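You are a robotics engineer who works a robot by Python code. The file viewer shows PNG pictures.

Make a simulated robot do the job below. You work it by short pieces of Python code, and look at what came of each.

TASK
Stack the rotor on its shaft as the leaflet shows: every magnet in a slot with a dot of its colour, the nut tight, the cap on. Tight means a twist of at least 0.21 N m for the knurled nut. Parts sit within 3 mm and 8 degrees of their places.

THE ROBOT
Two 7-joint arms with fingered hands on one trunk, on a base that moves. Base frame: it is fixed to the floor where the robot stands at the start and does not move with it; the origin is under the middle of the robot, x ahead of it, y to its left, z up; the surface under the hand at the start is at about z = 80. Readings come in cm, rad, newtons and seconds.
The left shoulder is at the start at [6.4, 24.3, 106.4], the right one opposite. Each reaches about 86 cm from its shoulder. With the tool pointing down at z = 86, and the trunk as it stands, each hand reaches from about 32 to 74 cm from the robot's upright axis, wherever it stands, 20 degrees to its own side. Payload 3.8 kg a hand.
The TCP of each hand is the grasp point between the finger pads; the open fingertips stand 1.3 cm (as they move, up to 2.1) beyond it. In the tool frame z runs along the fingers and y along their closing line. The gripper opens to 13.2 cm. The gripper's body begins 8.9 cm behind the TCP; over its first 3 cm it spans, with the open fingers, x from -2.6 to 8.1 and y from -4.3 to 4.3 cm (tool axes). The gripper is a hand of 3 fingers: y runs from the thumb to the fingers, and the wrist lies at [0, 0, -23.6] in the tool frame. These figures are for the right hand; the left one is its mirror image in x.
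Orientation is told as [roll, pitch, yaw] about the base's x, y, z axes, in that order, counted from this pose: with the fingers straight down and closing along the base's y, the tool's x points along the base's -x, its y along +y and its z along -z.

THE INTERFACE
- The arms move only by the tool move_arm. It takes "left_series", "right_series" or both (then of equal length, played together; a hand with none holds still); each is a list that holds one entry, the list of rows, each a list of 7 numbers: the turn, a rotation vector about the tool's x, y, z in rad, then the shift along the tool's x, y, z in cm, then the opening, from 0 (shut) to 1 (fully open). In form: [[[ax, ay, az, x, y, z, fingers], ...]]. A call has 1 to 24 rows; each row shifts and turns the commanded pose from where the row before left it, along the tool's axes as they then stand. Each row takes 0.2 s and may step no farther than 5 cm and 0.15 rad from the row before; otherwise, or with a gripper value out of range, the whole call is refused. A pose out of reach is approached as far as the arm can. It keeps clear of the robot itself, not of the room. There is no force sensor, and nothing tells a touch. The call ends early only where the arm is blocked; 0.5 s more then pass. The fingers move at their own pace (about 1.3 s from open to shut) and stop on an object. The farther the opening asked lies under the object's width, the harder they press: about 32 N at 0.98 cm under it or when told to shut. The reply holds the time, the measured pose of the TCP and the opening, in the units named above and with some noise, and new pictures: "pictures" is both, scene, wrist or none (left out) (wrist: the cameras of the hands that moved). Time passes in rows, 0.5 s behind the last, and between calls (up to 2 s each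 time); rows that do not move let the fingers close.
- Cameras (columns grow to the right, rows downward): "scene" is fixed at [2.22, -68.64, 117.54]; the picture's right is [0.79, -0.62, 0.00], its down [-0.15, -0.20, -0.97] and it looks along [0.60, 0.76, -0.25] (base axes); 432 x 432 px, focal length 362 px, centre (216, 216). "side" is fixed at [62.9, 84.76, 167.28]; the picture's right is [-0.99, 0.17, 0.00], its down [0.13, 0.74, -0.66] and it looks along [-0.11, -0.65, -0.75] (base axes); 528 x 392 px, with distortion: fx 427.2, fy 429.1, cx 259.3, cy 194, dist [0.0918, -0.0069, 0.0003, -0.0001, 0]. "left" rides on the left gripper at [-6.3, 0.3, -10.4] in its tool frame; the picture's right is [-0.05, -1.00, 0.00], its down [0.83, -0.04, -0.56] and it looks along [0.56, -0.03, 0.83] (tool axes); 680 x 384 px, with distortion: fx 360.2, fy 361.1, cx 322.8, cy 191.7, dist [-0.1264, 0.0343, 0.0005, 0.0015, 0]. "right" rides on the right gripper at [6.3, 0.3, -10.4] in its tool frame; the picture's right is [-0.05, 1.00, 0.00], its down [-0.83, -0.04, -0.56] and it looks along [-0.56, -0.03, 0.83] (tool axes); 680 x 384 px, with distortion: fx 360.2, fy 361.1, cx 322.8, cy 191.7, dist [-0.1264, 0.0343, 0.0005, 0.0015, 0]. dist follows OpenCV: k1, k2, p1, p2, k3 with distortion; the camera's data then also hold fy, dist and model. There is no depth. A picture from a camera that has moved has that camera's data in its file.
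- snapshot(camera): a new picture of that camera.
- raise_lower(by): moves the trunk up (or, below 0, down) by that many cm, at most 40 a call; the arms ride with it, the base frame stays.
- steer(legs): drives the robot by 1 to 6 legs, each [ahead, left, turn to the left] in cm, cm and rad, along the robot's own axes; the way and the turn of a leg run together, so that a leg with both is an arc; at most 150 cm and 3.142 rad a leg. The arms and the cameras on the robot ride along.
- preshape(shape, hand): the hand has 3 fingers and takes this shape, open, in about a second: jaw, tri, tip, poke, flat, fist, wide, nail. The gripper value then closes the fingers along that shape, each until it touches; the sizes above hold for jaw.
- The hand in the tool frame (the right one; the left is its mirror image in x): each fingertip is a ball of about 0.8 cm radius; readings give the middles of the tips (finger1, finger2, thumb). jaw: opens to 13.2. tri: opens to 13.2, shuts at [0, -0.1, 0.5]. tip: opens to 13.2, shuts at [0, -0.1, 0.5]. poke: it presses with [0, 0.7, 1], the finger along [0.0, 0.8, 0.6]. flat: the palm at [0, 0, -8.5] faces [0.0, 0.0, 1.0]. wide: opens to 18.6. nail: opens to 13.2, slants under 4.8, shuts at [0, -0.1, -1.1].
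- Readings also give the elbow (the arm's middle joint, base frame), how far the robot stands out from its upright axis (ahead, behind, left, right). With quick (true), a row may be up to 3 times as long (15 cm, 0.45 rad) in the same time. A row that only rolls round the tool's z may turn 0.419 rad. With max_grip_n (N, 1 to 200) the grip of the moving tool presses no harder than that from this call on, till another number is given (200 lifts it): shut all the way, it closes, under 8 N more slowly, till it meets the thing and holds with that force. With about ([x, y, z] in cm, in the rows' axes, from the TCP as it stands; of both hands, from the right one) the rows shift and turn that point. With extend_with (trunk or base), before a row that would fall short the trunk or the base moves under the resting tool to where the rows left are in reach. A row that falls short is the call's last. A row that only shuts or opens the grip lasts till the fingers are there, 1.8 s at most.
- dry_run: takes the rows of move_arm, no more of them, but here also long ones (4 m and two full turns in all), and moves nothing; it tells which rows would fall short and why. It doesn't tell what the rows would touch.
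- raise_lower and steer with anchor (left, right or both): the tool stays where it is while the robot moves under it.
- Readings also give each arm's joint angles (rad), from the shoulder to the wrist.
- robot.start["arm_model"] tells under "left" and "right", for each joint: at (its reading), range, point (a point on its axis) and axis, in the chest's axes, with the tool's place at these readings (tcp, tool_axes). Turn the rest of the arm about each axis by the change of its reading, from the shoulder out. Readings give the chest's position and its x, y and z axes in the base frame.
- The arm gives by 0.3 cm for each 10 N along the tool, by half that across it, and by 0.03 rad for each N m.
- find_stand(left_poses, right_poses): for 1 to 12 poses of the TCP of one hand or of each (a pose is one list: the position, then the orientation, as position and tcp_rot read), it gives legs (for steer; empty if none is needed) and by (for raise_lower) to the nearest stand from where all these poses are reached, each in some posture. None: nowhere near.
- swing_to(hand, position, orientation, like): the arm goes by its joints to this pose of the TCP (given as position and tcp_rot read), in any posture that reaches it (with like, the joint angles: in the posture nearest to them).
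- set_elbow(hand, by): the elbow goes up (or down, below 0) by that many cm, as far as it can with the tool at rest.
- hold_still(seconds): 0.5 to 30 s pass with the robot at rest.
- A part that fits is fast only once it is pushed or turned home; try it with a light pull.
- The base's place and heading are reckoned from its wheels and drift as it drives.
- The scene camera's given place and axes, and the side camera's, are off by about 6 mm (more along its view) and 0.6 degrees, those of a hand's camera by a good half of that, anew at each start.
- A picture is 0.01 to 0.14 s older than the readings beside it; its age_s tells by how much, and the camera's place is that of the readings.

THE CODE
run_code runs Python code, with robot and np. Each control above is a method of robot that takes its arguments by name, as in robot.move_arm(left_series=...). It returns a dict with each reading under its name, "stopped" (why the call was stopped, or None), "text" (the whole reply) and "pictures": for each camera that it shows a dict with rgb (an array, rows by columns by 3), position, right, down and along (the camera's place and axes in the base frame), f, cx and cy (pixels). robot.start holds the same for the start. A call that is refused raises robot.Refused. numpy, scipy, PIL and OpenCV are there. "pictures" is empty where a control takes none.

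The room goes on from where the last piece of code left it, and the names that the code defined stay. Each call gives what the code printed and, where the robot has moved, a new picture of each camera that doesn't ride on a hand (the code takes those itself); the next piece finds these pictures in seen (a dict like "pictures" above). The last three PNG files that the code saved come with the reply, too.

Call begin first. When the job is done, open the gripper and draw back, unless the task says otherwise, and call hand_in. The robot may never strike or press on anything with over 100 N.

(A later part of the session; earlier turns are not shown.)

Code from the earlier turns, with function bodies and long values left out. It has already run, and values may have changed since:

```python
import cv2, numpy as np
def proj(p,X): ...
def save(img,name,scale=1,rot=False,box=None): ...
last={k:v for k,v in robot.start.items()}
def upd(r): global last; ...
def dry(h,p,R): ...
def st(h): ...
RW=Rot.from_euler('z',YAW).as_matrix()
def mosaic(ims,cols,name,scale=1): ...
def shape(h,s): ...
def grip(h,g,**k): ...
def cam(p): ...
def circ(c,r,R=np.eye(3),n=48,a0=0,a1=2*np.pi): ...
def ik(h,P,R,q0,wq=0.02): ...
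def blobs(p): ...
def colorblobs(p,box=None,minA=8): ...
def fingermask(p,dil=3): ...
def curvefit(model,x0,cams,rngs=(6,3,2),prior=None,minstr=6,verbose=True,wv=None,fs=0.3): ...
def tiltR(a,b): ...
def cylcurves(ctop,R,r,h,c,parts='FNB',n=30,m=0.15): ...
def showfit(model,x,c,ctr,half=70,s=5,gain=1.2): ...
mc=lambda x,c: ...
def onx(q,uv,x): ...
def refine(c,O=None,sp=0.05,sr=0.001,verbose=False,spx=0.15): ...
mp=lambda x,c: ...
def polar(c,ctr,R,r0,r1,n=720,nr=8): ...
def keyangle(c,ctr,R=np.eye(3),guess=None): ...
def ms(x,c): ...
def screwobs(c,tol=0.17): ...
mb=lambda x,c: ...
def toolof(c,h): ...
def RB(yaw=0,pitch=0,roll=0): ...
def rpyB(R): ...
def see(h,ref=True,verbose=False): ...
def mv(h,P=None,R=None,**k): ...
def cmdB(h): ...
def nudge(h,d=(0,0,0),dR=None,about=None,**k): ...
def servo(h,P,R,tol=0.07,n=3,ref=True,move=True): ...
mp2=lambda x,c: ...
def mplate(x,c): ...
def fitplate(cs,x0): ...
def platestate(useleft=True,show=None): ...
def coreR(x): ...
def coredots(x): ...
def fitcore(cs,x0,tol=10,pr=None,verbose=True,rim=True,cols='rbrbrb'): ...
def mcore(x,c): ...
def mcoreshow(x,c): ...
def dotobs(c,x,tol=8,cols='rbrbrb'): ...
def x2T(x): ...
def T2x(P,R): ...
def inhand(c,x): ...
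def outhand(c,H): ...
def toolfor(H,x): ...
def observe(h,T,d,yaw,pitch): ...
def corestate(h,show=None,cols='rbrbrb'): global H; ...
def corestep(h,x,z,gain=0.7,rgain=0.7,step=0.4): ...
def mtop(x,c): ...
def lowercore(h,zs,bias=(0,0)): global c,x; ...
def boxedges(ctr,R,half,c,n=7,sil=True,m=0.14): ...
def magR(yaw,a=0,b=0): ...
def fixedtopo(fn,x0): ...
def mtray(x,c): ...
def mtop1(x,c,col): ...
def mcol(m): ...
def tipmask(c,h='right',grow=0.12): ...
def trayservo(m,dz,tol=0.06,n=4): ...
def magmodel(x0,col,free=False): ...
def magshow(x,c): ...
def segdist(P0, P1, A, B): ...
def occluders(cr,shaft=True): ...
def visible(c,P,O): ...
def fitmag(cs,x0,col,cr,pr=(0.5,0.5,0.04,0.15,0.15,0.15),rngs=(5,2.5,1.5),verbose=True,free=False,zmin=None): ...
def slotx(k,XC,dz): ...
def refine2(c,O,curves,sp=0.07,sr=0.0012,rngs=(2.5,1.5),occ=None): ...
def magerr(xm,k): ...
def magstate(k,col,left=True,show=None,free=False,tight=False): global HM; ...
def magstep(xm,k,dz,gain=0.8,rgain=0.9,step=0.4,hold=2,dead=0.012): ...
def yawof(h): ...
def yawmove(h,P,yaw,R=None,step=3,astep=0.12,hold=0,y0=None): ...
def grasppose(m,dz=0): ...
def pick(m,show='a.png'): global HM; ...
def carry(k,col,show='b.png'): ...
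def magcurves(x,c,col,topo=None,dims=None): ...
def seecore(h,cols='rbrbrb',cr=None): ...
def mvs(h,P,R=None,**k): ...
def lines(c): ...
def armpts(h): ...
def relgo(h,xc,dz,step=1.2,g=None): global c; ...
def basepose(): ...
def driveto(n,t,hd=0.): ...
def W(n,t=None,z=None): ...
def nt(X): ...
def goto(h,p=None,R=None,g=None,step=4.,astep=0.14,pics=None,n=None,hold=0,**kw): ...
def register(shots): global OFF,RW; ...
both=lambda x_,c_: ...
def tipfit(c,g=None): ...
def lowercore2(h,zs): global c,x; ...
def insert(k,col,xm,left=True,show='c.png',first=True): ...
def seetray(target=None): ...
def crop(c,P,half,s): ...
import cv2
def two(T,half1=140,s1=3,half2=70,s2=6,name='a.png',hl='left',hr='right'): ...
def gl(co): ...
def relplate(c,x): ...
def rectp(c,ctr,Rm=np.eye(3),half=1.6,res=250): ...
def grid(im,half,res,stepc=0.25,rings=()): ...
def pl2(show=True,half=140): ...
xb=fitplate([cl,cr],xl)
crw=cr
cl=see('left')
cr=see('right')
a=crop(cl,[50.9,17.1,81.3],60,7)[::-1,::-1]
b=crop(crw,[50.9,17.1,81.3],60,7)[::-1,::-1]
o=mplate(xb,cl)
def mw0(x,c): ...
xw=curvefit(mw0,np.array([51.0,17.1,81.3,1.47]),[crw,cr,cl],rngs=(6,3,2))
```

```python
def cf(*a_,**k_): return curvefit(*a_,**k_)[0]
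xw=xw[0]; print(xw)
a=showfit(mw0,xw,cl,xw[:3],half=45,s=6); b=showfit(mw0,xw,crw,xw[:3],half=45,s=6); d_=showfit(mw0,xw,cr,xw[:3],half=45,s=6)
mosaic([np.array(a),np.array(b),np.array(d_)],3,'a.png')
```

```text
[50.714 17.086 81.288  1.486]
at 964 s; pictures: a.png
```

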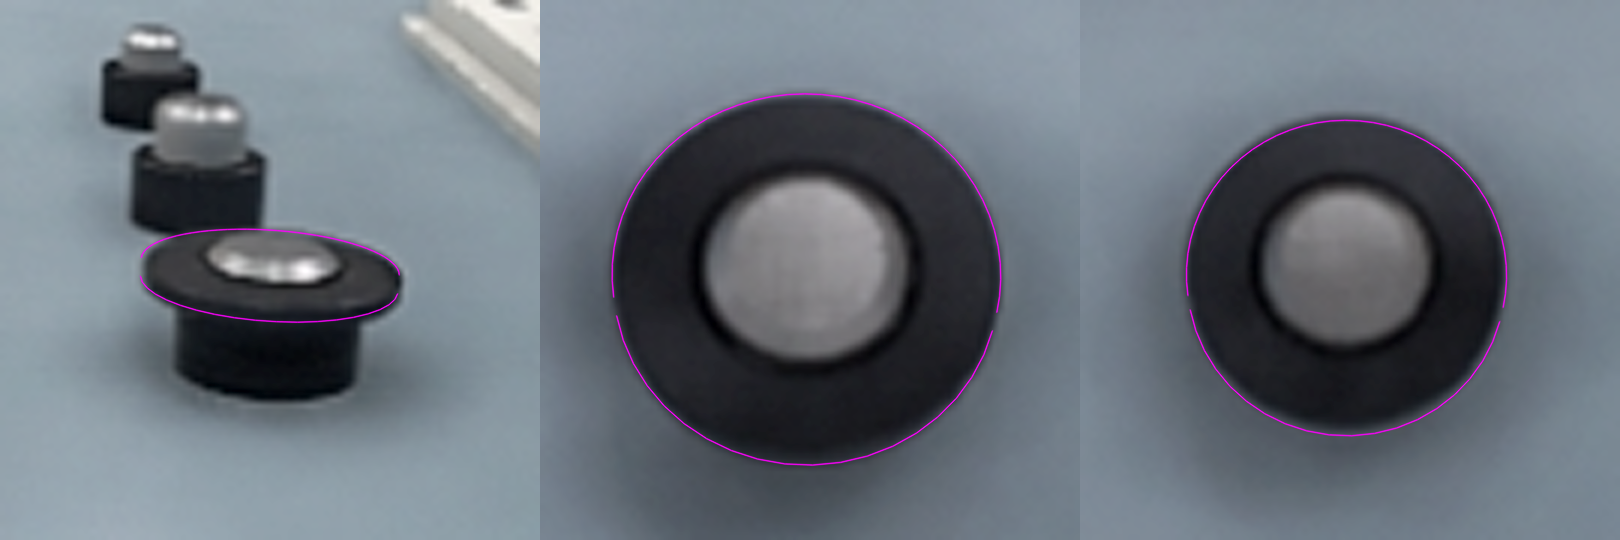

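```python
def mw(x,c): return cylcurves(x[:3],tiltR(x[3],x[4]),1.486,0.2,c,'FB',n=40)
def fitw(cs,x0,pr=0.05,v=True):
    x0=np.array(x0,float)
    return cf(mw,x0,cs,rngs=(5,3,2),prior=lambda x:np.r_[(x[3:5]-x0[3:5])/pr*0.3],verbose=v)
grip('right',0.30,max_grip_n=5)
mv('right',[50.71,16.92,83.2],RB(0.0),step=1.5)
cr=see('right'); x_=fitw([cr],[50.71,17.09,81.29,0,0],pr=0.005)
rel=cr['R'].T@(x_[:3]-cr['P']); print(rel,cr['P'])
d=cr['R']@(rel-np.array([0,0.17,0.42])); print(d)
nudge('right',[d[0]*0.7,d[1]*0.7,d[2]+0.1],step=0.4)
cr=see('right'); cl=see('left'); x_=fitw([cr],[50.71,17.09,81.29,0,0],pr=0.005)
rel=cr['R'].T@(x_[:3]-cr['P']); print(rel,cr['P'],cr['tips'])
a=crop(cl,[50.7,17.1,81.5],60,7)[::-1,::-1]; b=crop(cr,[50.7,17.1,81.3],105,4)[::-1,::-1]
mosaic([a,b],2,'a.png')
```

```text
fit [50.8   17.072 81.356 -0.001  0.001] n 62 mad 0.07
[0.06  0.35  1.909] [50.861 16.731 83.267]
[-0.061  0.173 -1.49 ]
fit [50.696 17.148 81.381 -0.001  0.007] n 62 mad 0.12
[0.057 0.201 0.498] [50.754 16.95  81.879] [[ 1.21  2.81  0.5 ]
 [-1.18  2.7   0.48]
 [ 0.06 -2.87  0.38]]
at 967 s; pictures: scene, side, a.png
```

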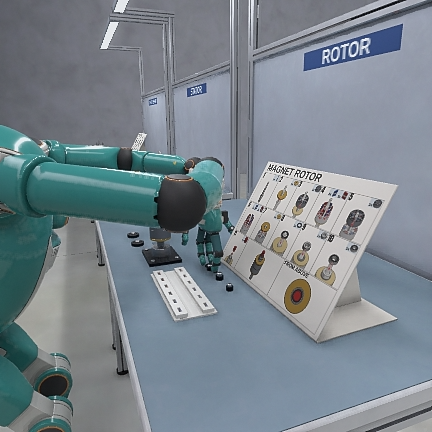

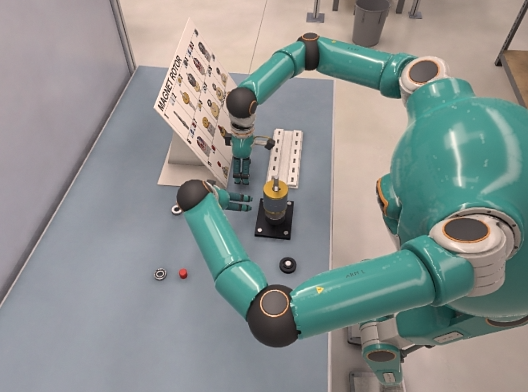

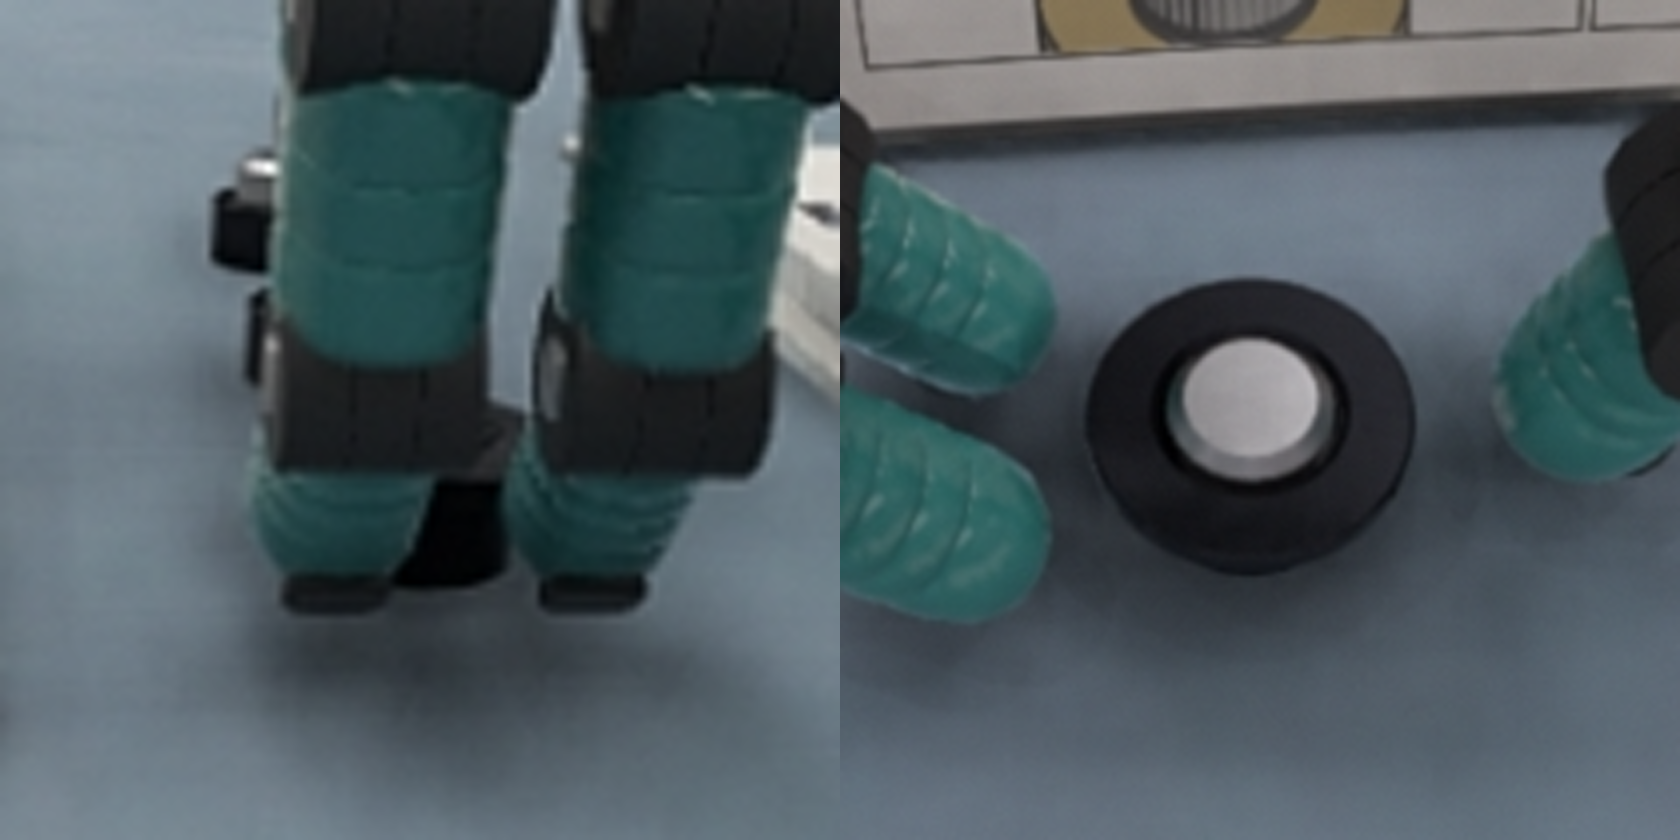

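```python
nudge('right',[-0.03,0,-0.14],step=0.2)
grip('right',0.0,max_grip_n=5)
cr=see('right'); x_=fitw([cr],x_)
print(relplate(cr,x_),cr['tips'],last['right_width'])
nudge('right',[0,0,1.2],step=0.3)
cr=see('right'); cl=see('left'); x_=fitw([cr],x_+[0,0,1.2,0,0])
print(relplate(cr,x_),cr['tips'],last['right_width'])
a=crop(cl,x_[:3],60,7)[::-1,::-1]; b=showfit(mw,x_,cr,x_[:3],half=105,s=4)
mosaic([a,np.array(b)],2,'a.png')
```

```text
fit [50.728 16.994 81.368 -0.018 -0.004] n 37 mad 0.07
(array([0.027, 0.182, 0.433]), array([ 0.004,  0.014, -1.   ])) [[ 1.21  2.05  0.4 ]
 [-1.17  1.98  0.55]
 [ 0.04 -2.12  0.39]] 2.27
fit [50.846 17.747 81.905 -0.022  0.007] n 11 mad 0.12
(array([-0.242,  0.959,  1.068]), array([-0.008,  0.018, -1.   ])) [[ 1.17  1.21  0.51]
 [-1.24  1.03  0.48]
 [-0.01 -1.32  0.48]] 0.94
at 971 s; pictures: scene, side, a.png
```

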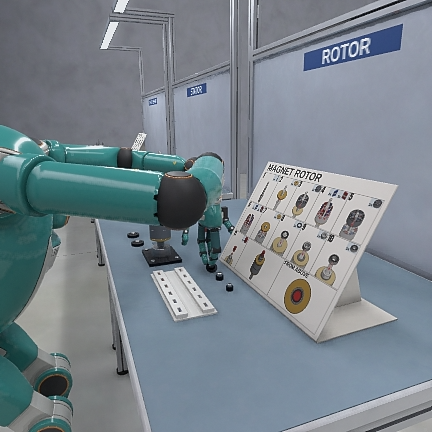

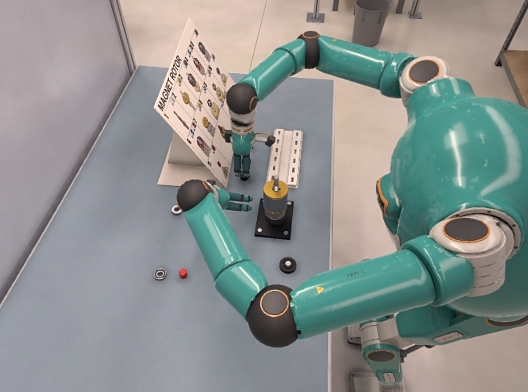

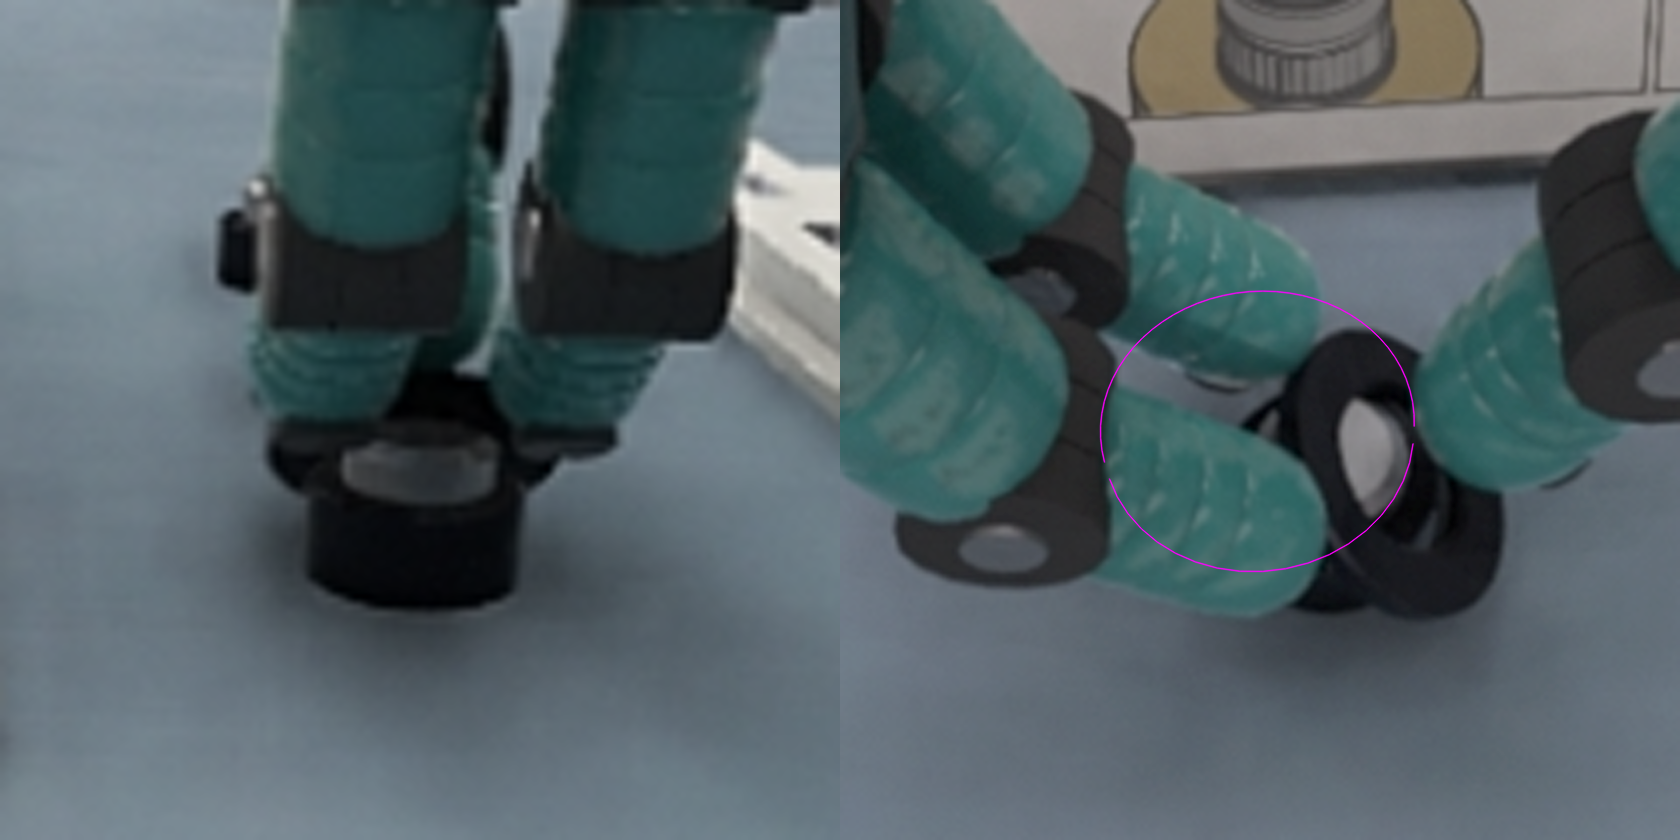

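```python
cr=see('right'); cl=see('left')
print(cr['tips'],last['right_width'],cr['P'])
a=crop(cl,[50.7,17,81.5],40,10.5)[::-1,::-1]; b=crop(cr,[50.7,17,81.5],70,6)[::-1,::-1]
b=np.clip((b/255.)**0.6*255,0,255).astype(np.uint8); a=np.clip((a/255.)**0.6*255,0,255).astype(np.uint8)
mosaic([a,b],2,'a.png')
```

```text
[[ 1.17  1.21  0.51]
 [-1.24  1.03  0.48]
 [-0.01 -1.32  0.48]] 0.94 [50.608 16.794 82.972]
at 971 s; pictures: a.png
```

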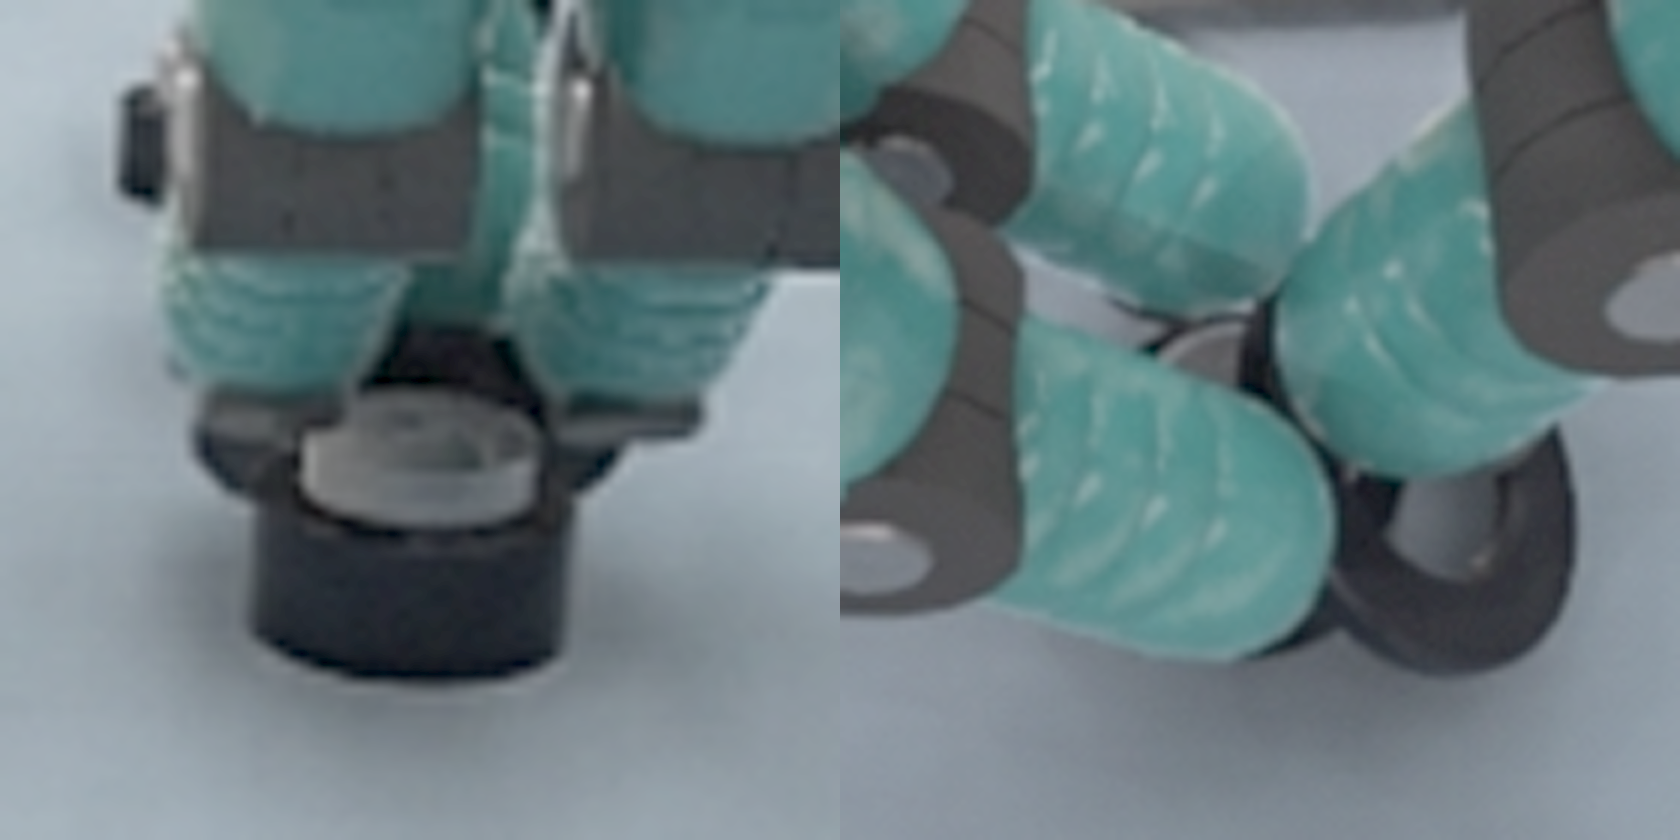

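```python
nudge('right',[0,0,1.5],step=0.4)
print(last['right_width'])
nudge('right',[0,0,2.5],step=0.8)
grip('right',0.7)
cr=see('right'); cl=see('left')
def gam(a,g=0.65): return np.clip((np.array(a)/255.)**g*255,0,255).astype(np.uint8)
a=crop(cl,[50.7,16,81.0],40,10.5)[::-1,::-1]; b=crop(cr,[50.7,16,81.0],70,6)[::-1,::-1]
mosaic([gam(a),gam(b)],2,'a.png')
```

```text
0.0
at 975 s; pictures: scene, side, a.png
```

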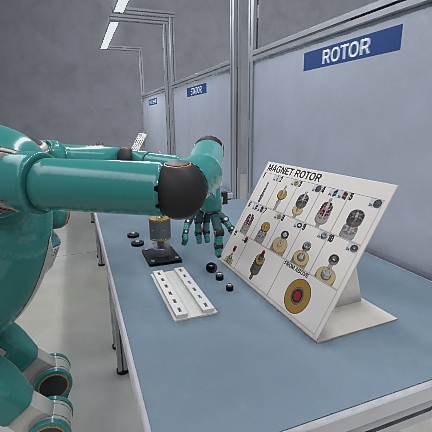

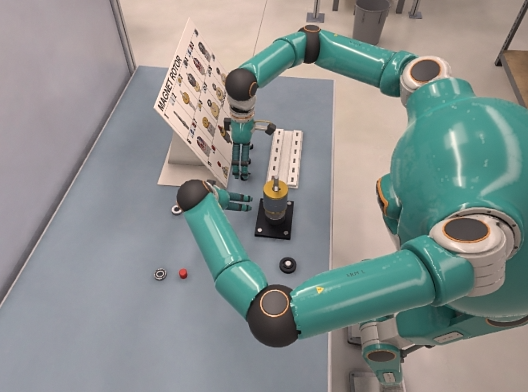

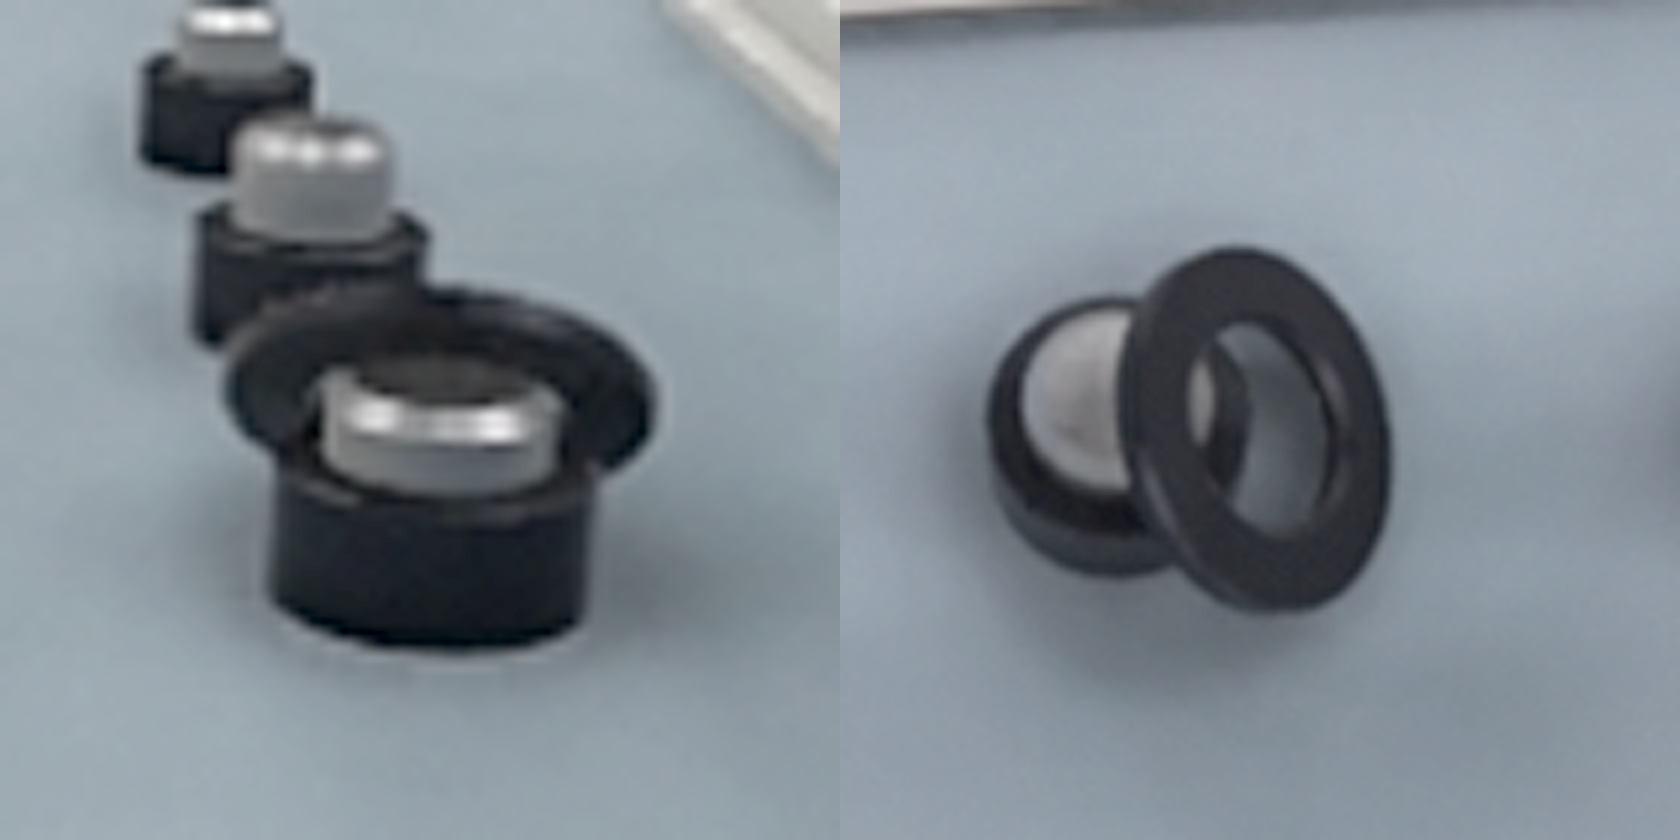

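```python
def mw2(x,c): return cylcurves(x[:3],tiltR(x[3],x[4]),1.486,0.2,c,'FB',n=40)
print(np.round(tiltR(0.7,0)[:,2],2))
crl=cr
mvs('right',[48.5,14,93],RB(0.0))
grip('right',1.0)
cr=see('right')
xt=cf(mw2,np.array([50.7,15.5,81.15,0.7,0.0]),[crl,cr],rngs=(8,4,2)); print(xt)
im=rectp(cr,[49,14,80.12],half=10,res=45)
for k in range(-10,11,2):
    p_=int((k+10)*45); cv2.line(im,(p_,0),(p_,900),(255,255,0),1); cv2.line(im,(0,p_),(900,p_),(255,255,0),1)
    cv2.putText(im,'%d'%(14-k),(p_+2,12),0,0.45,(255,0,0),1); cv2.putText(im,'%d'%(49-k),(2,p_-2),0,0.45,(255,0,0),1)
b=showfit(mw2,xt,crl,xt[:3],half=75,s=6)
mosaic([im,np.array(b)],2,'a.png')
```

```text
[ 0.   -0.64  0.76]
fit [50.549 15.903 81.135  0.712 -0.156] n 113 mad 0.26
[50.549 15.903 81.135  0.712 -0.156]
at 977 s; pictures: scene, side, a.png
```

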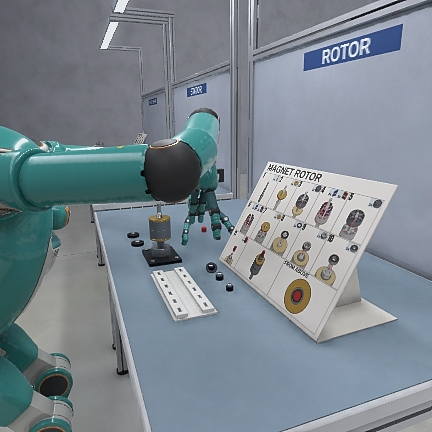

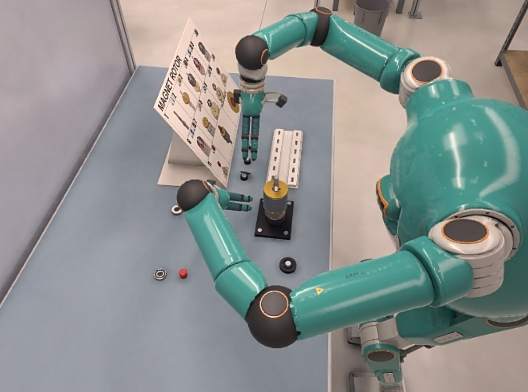

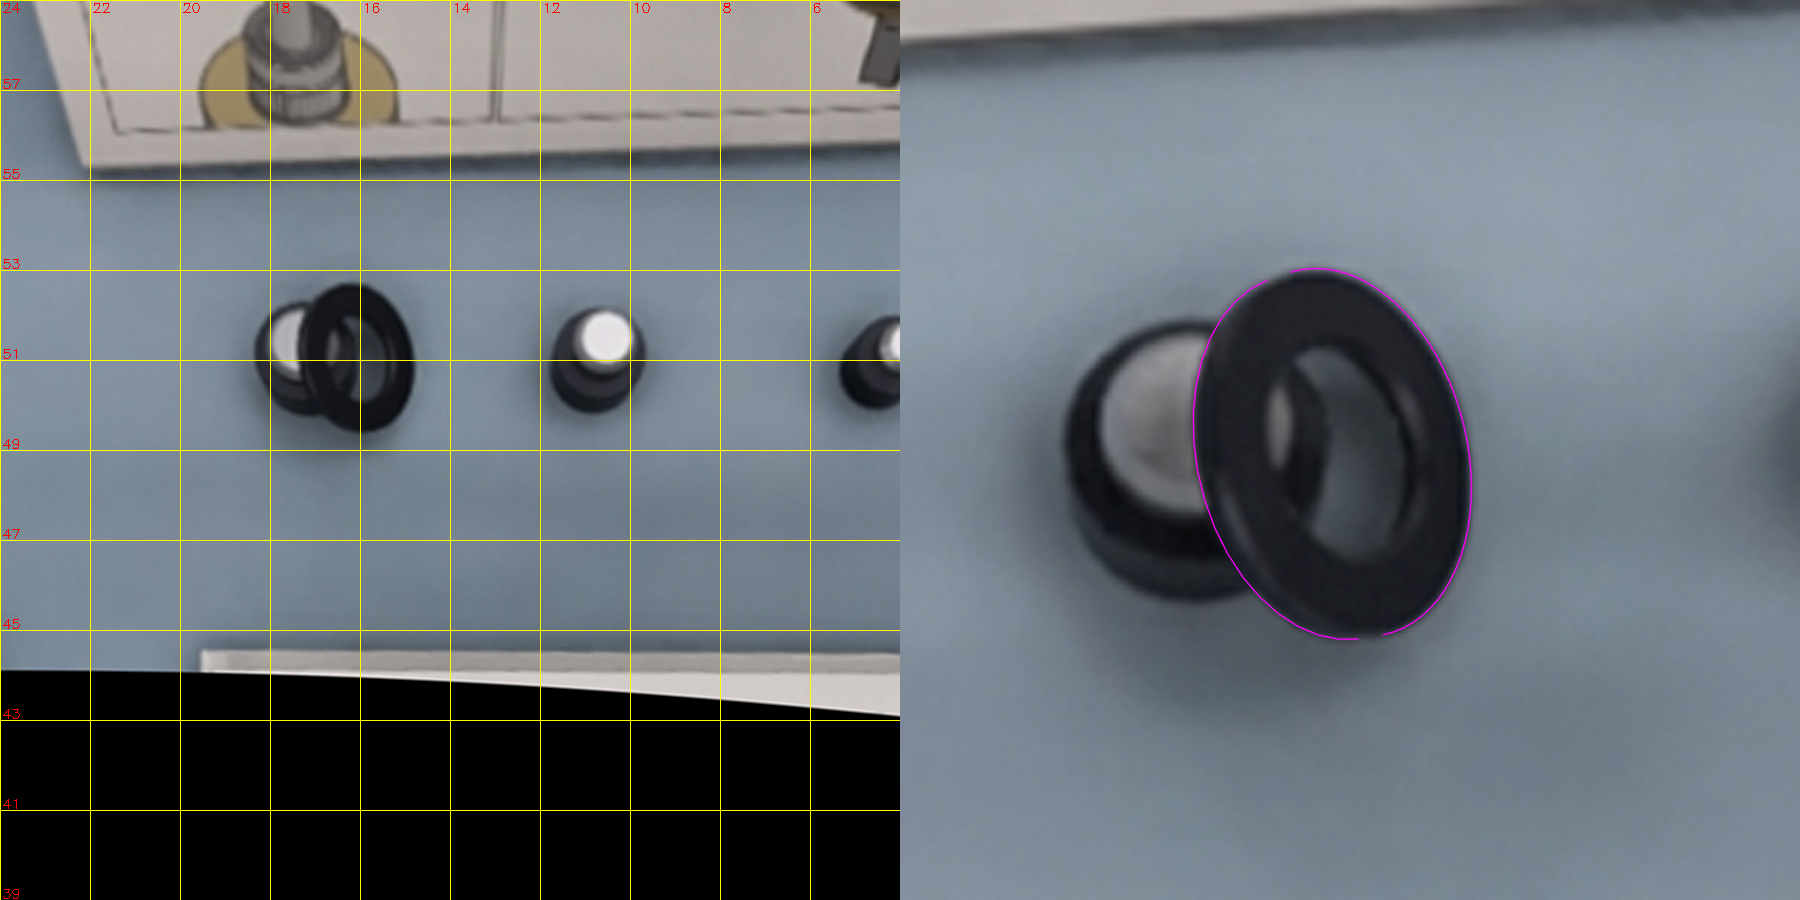

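```python
shape('right','nail')
grip('right',0.25,max_grip_n=200)
yawmove('right',[51,21,88],-1.57)
ims=[]
for g in [0.25,0.14]:
    grip('right',g)
    T_=[]
    for i_ in range(4):
        upd(robot.hold_still(seconds=0.5)); T_.append(last['right_fingertips'])
    print(g,np.round(np.mean(T_,0),2).tolist())
    cl=see('left'); cr=see('right')
    # rectify the plane x_tool=0: columns = tool y, rows = tool z
    yy,zz=np.meshgrid(np.arange(-5.5,5.5,1/160),np.arange(-3,1,1/160))
    for xo in (0,):
        pts=cr['P']+(np.c_[np.full(yy.size,xo),yy.ravel(),zz.ravel()])@cr['R'].T
        uv=np.array(proj(cl,pts)).reshape(-1,2).astype(np.float32)
        im=gam(cv2.remap(cl['rgb'],uv[:,0].reshape(yy.shape),uv[:,1].reshape(yy.shape),cv2.INTER_CUBIC))
        for k in range(-5,6): cv2.line(im,(int((k+5.5)*160),0),(int((k+5.5)*160),640),(255,255,0),1)
        for k in range(-3,1): cv2.line(im,(0,int((k+3)*160)),(1760,int((k+3)*160)),(255,255,0),1)
        ims.append(im)
print(cr['R'].T@(cl['position']-cr['P']))
mosaic(ims,1,'a.png')
```

```text
0.25 [[1.24, 2.35, -1.16], [-1.19, 2.54, -1.14], [0.03, -2.69, -1.2]]
0.14 [[1.23, 1.72, -1.11], [-1.23, 1.69, -1.1], [-0.06, -1.74, -1.2]]
[19.947  4.181 -0.608]
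at 989 s; pictures: scene, side, a.png
```

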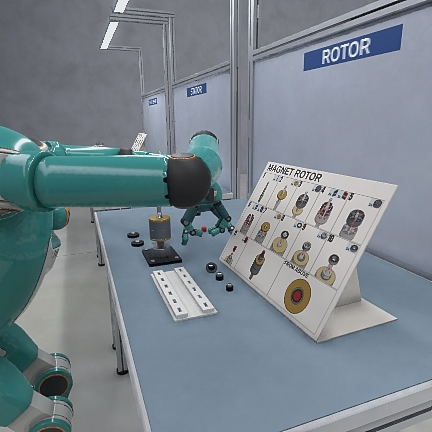

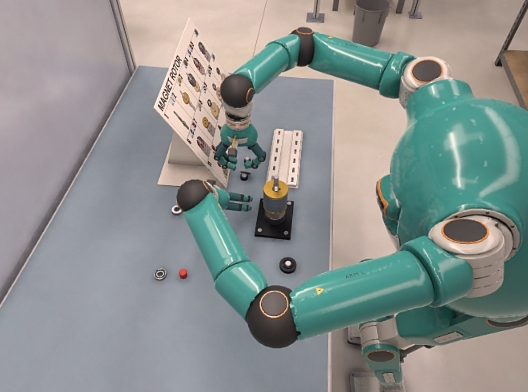

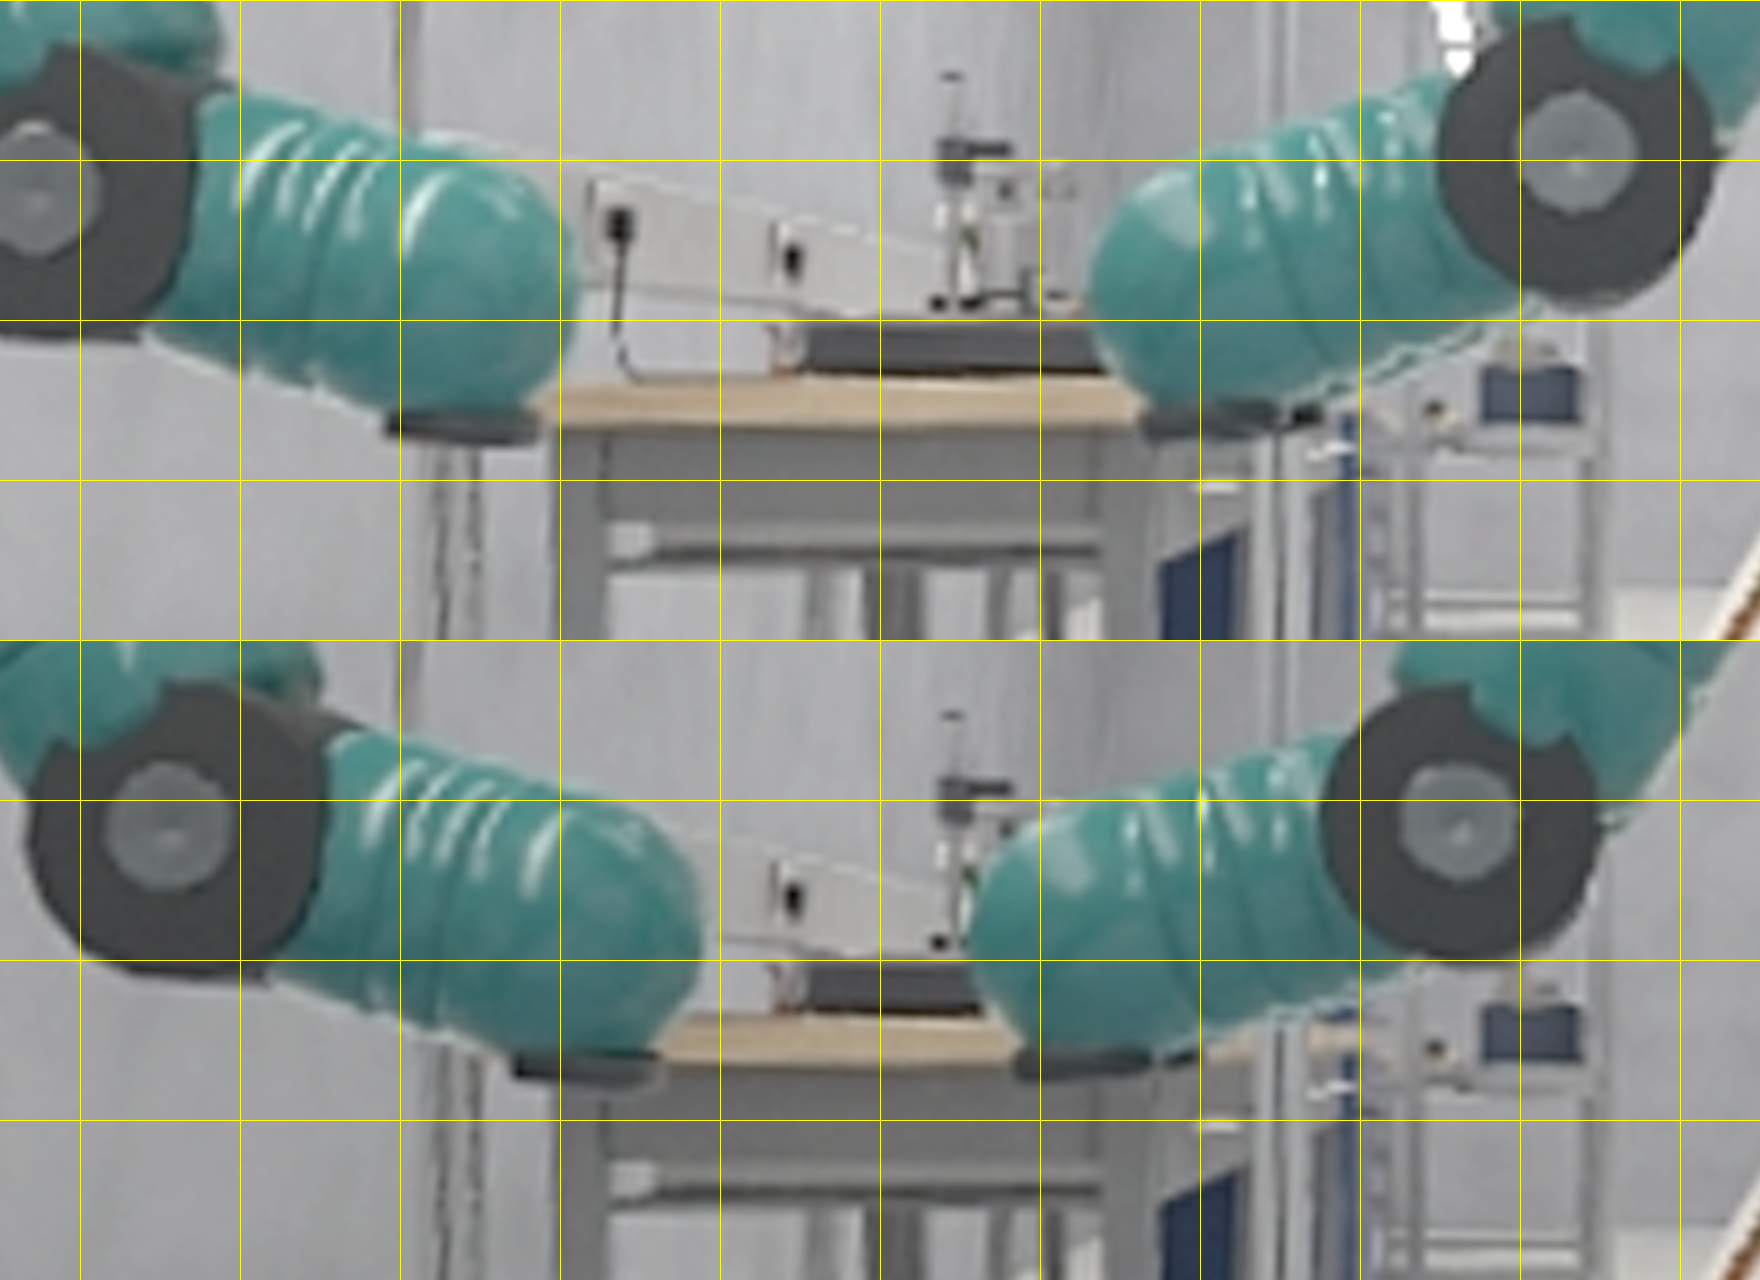

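```python
def grasp_pose(xt,tilt=np.radians(39),phi=np.radians(12),rel=(-0.25,0.22,-0.6)):
    N_=tiltR(xt[3],xt[4])[:,2]; hz=np.r_[N_[:2],0]/np.linalg.norm(N_[:2])
    N2=hz*np.sin(tilt)+np.array([0,0,np.cos(tilt)])
    h_=np.cross([0,0,1.],hz); h_*=np.sign(h_[0])
    up=np.cross(N2,h_); up*=np.sign(up[2])
    y_=np.cos(phi)*h_+np.sin(phi)*up; z_=-N2; x_=np.cross(y_,z_)
    Rg=np.c_[x_,y_,z_]
    return xt[:3]-Rg@np.array(rel),Rg
Pg,Rg=grasp_pose(xt); print(Pg,np.round(Rg,2),rpyB(Rg))
def handpts(a):
    L=[]
    for x0_,sg,rb,rh,hy,hzz in [(1.2,1,.76,.88,2.2,-1.95),(-1.2,1,.76,.88,2.2,-1.95),(0,-1,.84,.95,2.5,-1.8)]:
        for dx in(-.47,.47):
            for dy in(-.52,.4): L.append((x0_+dx,sg*(a+dy),-.22,0))
        L.append((x0_,sg*a,-1.15,rb))
        for dx in(-.85,.85):
            for th in np.arange(0,6.28,.4): L.append((x0_+dx,sg*(a+hy)+rh*np.cos(th),hzz+rh*np.sin(th),0))
    return np.array(L)
for a_ in (2.45,1.7):
    L=handpts(a_); Q=Pg+L[:,:3]@Rg.T
    print(a_,'table',(Q[:,2]-L[:,3]).min()-80.0,'leaflet',(((55.4-Q[:,0])*.866+(Q[:,2]-80.2)*.5)-L[:,3]).min(),
      'stand',min(np.hypot(max(np.hypot(q[0]-50.72,q[1]-17.1)-1.05,0),max(q[2]-81.35,0))-r_ for q,r_ in zip(Q,L[:,3])))
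grip('right',0.25)
print(dry('right',W(Pg-Rg[:,2]*6),RW@Rg)['text'])
mvs('right',Pg-Rg[:,2]*6,Rg)
mv('right',Pg-Rg[:,2]*3,Rg,step=1)
cr=see('right'); cl=see('left')
x_=cf(mw2,xt,[cr],rngs=(5,3,2)); print(relplate(cr,x_),st('right'))
a=crop(cl,[50.7,16,81.5],70,6)[::-1,::-1]; b=showfit(mw2,x_,cr,x_[:3],half=140,s=3)
mosaic([gam(a),gam(b)],2,'a.png')
```

```text
[50.401 16.48  80.794] [[-0.04  0.99  0.13]
 [ 0.79 -0.05  0.61]
 [ 0.62  0.13 -0.78]] [-1.519  0.663  0.167]
2.45 table 0.189446198375947 leaflet 0.4092324311690874 stand 0.5988787229987745
1.7 table 0.09131389844900184 leaflet 1.0032292670737875 stand 0.2186776518848319
every row is in reach
right fingertips at the last pose, as now bent (base frame): [[52.9, -2.8, 87.4], [52.5, -4.7, 85.9], [48.0, -2.1, 86.1]]
fit [50.554 15.918 81.313  0.708 -0.152] n 59 mad 0.05
right [51.77, -0.6, 83.27] [0.167, 0.659, -1.809] w 3.2 q [1.22, 1.426, -0.803, 1.943, 1.871, -0.937, 0.681] elb [17.38, -26.04, 103.85]
(array([-0.082,  0.203,  2.371]), array([-0.046, -0.009, -0.999])) None
at 992 s; pictures: scene, side, a.png
```

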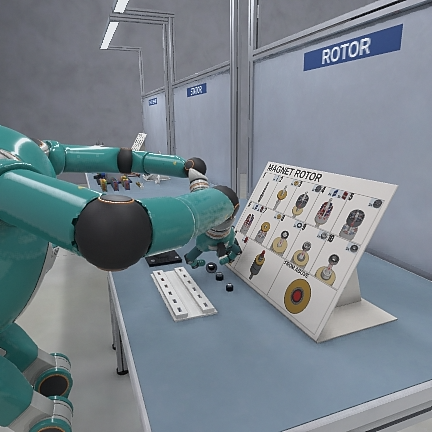

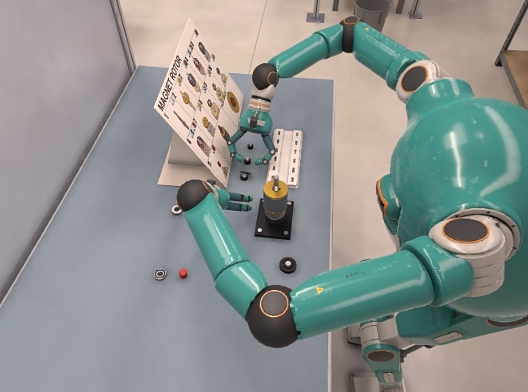

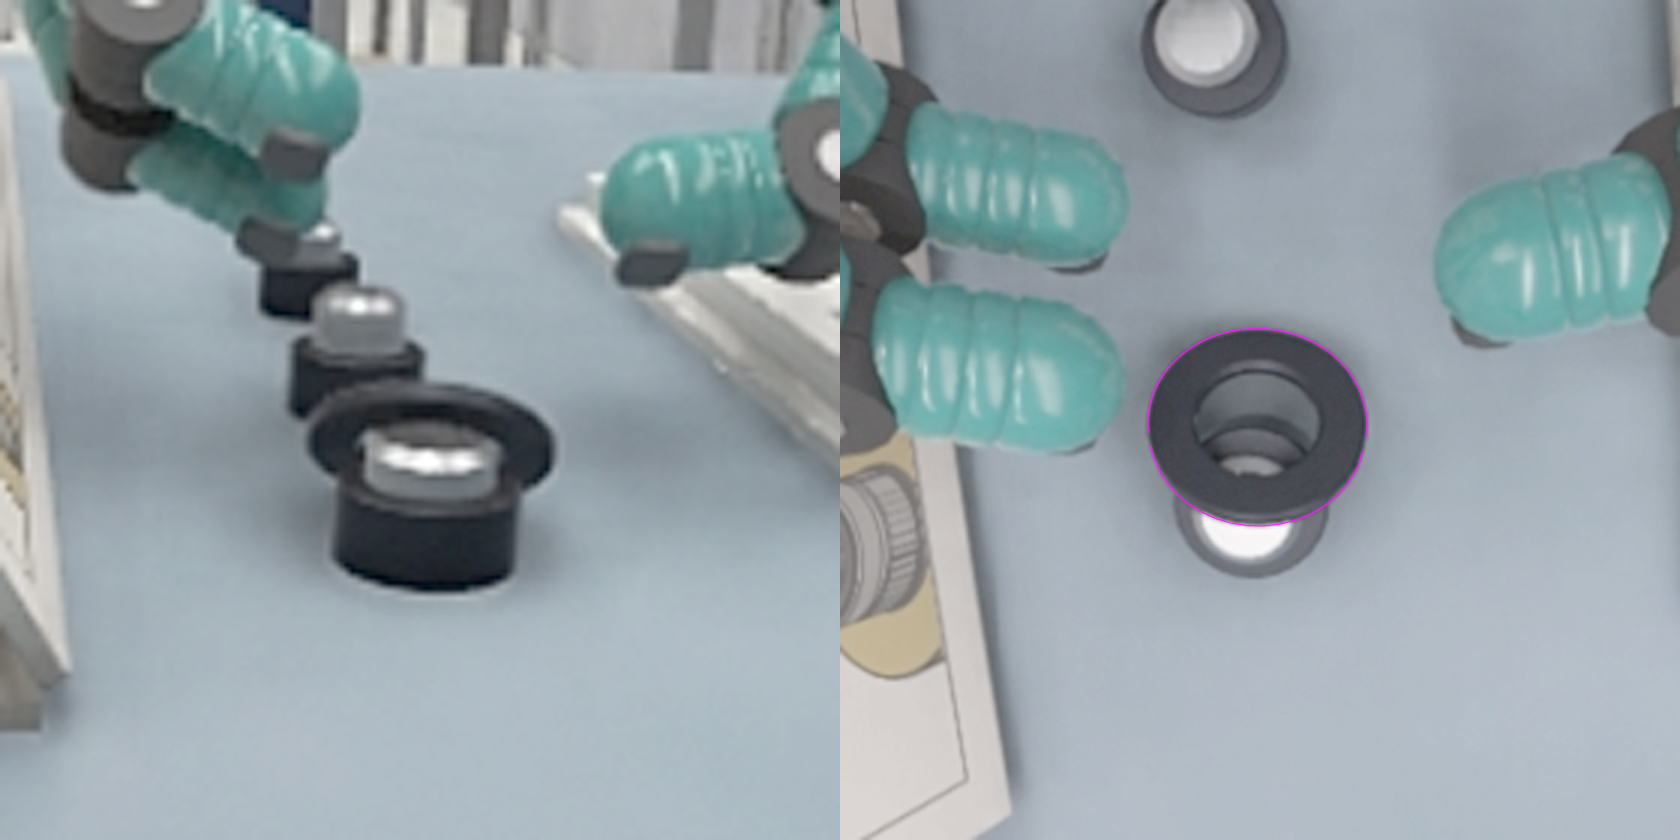

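```python
def mw3(x,c):
    Rt=tiltR(x[3],x[4]); r_=x[5] if len(x)>5 else 1.486
    if (c['position']-x[:3])@Rt[:,2]>0: return cylcurves(x[:3],Rt,r_,0.2,c,'FB',n=40)
    return cylcurves(x[:3]-0.2*Rt[:,2],Rt@np.diag([1,-1,-1.]),r_,0.2,c,'FB',n=40)
def wst(x0,show=True):
    cr=see('right'); cl=see('left')
    x1=cf(mw3,np.array(x0[:5]),[cr],rngs=(5,3,2),verbose=False)
    x2_=cf(mw3,np.r_[x1,1.486],[cr,cl],rngs=(4,3,2),verbose=False)
    print('own',relplate(cr,x1),'both',relplate(cr,x2_),'r',round(x2_[5],3),'x',np.round(x1,2),'tips',cr['tips'].tolist())
    if show:
        a=showfit(mw3,x2_,cl,x2_[:3],half=52,s=8); b=showfit(mw3,x1,cr,x1[:3],half=104,s=4)
        mosaic([gam(a),gam(b)],2,'a.png')
    return cr,cl,x1,x2_
cr,cl,x1,x2_=wst(x_,False)
rel=relplate(cr,x1)[0]
d=cr['R']@((rel-np.array([-0.25,0.22,0.6]))*np.array([0.6,0.6,1]))
nudge('right',d,step=0.4)
cr,cl,x1,x2_=wst(x1)
```

```text
own (array([-0.087,  0.202,  2.379]), array([-0.046, -0.005, -0.999])) both (array([-0.117,  0.197,  2.446]), array([-0.03 , -0.005, -1.   ])) r 1.489 x [50.56 15.92 81.3   0.71 -0.15] tips [[1.22, 2.43, -1.14], [-1.17, 2.35, -1.12], [0.01, -2.63, -1.18]]
own (array([-0.127,  0.178,  0.643]), array([-0.048, -0.003, -0.999])) both (array([-0.152,  0.172,  0.687]), array([-0.048, -0.012, -0.999])) r 1.493 x [50.69 15.87 81.29  0.71 -0.15] tips [[1.22, 2.43, -1.14], [-1.17, 2.35, -1.12], [0.01, -2.63, -1.18]]
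at 994 s; pictures: scene, side, a.png
```

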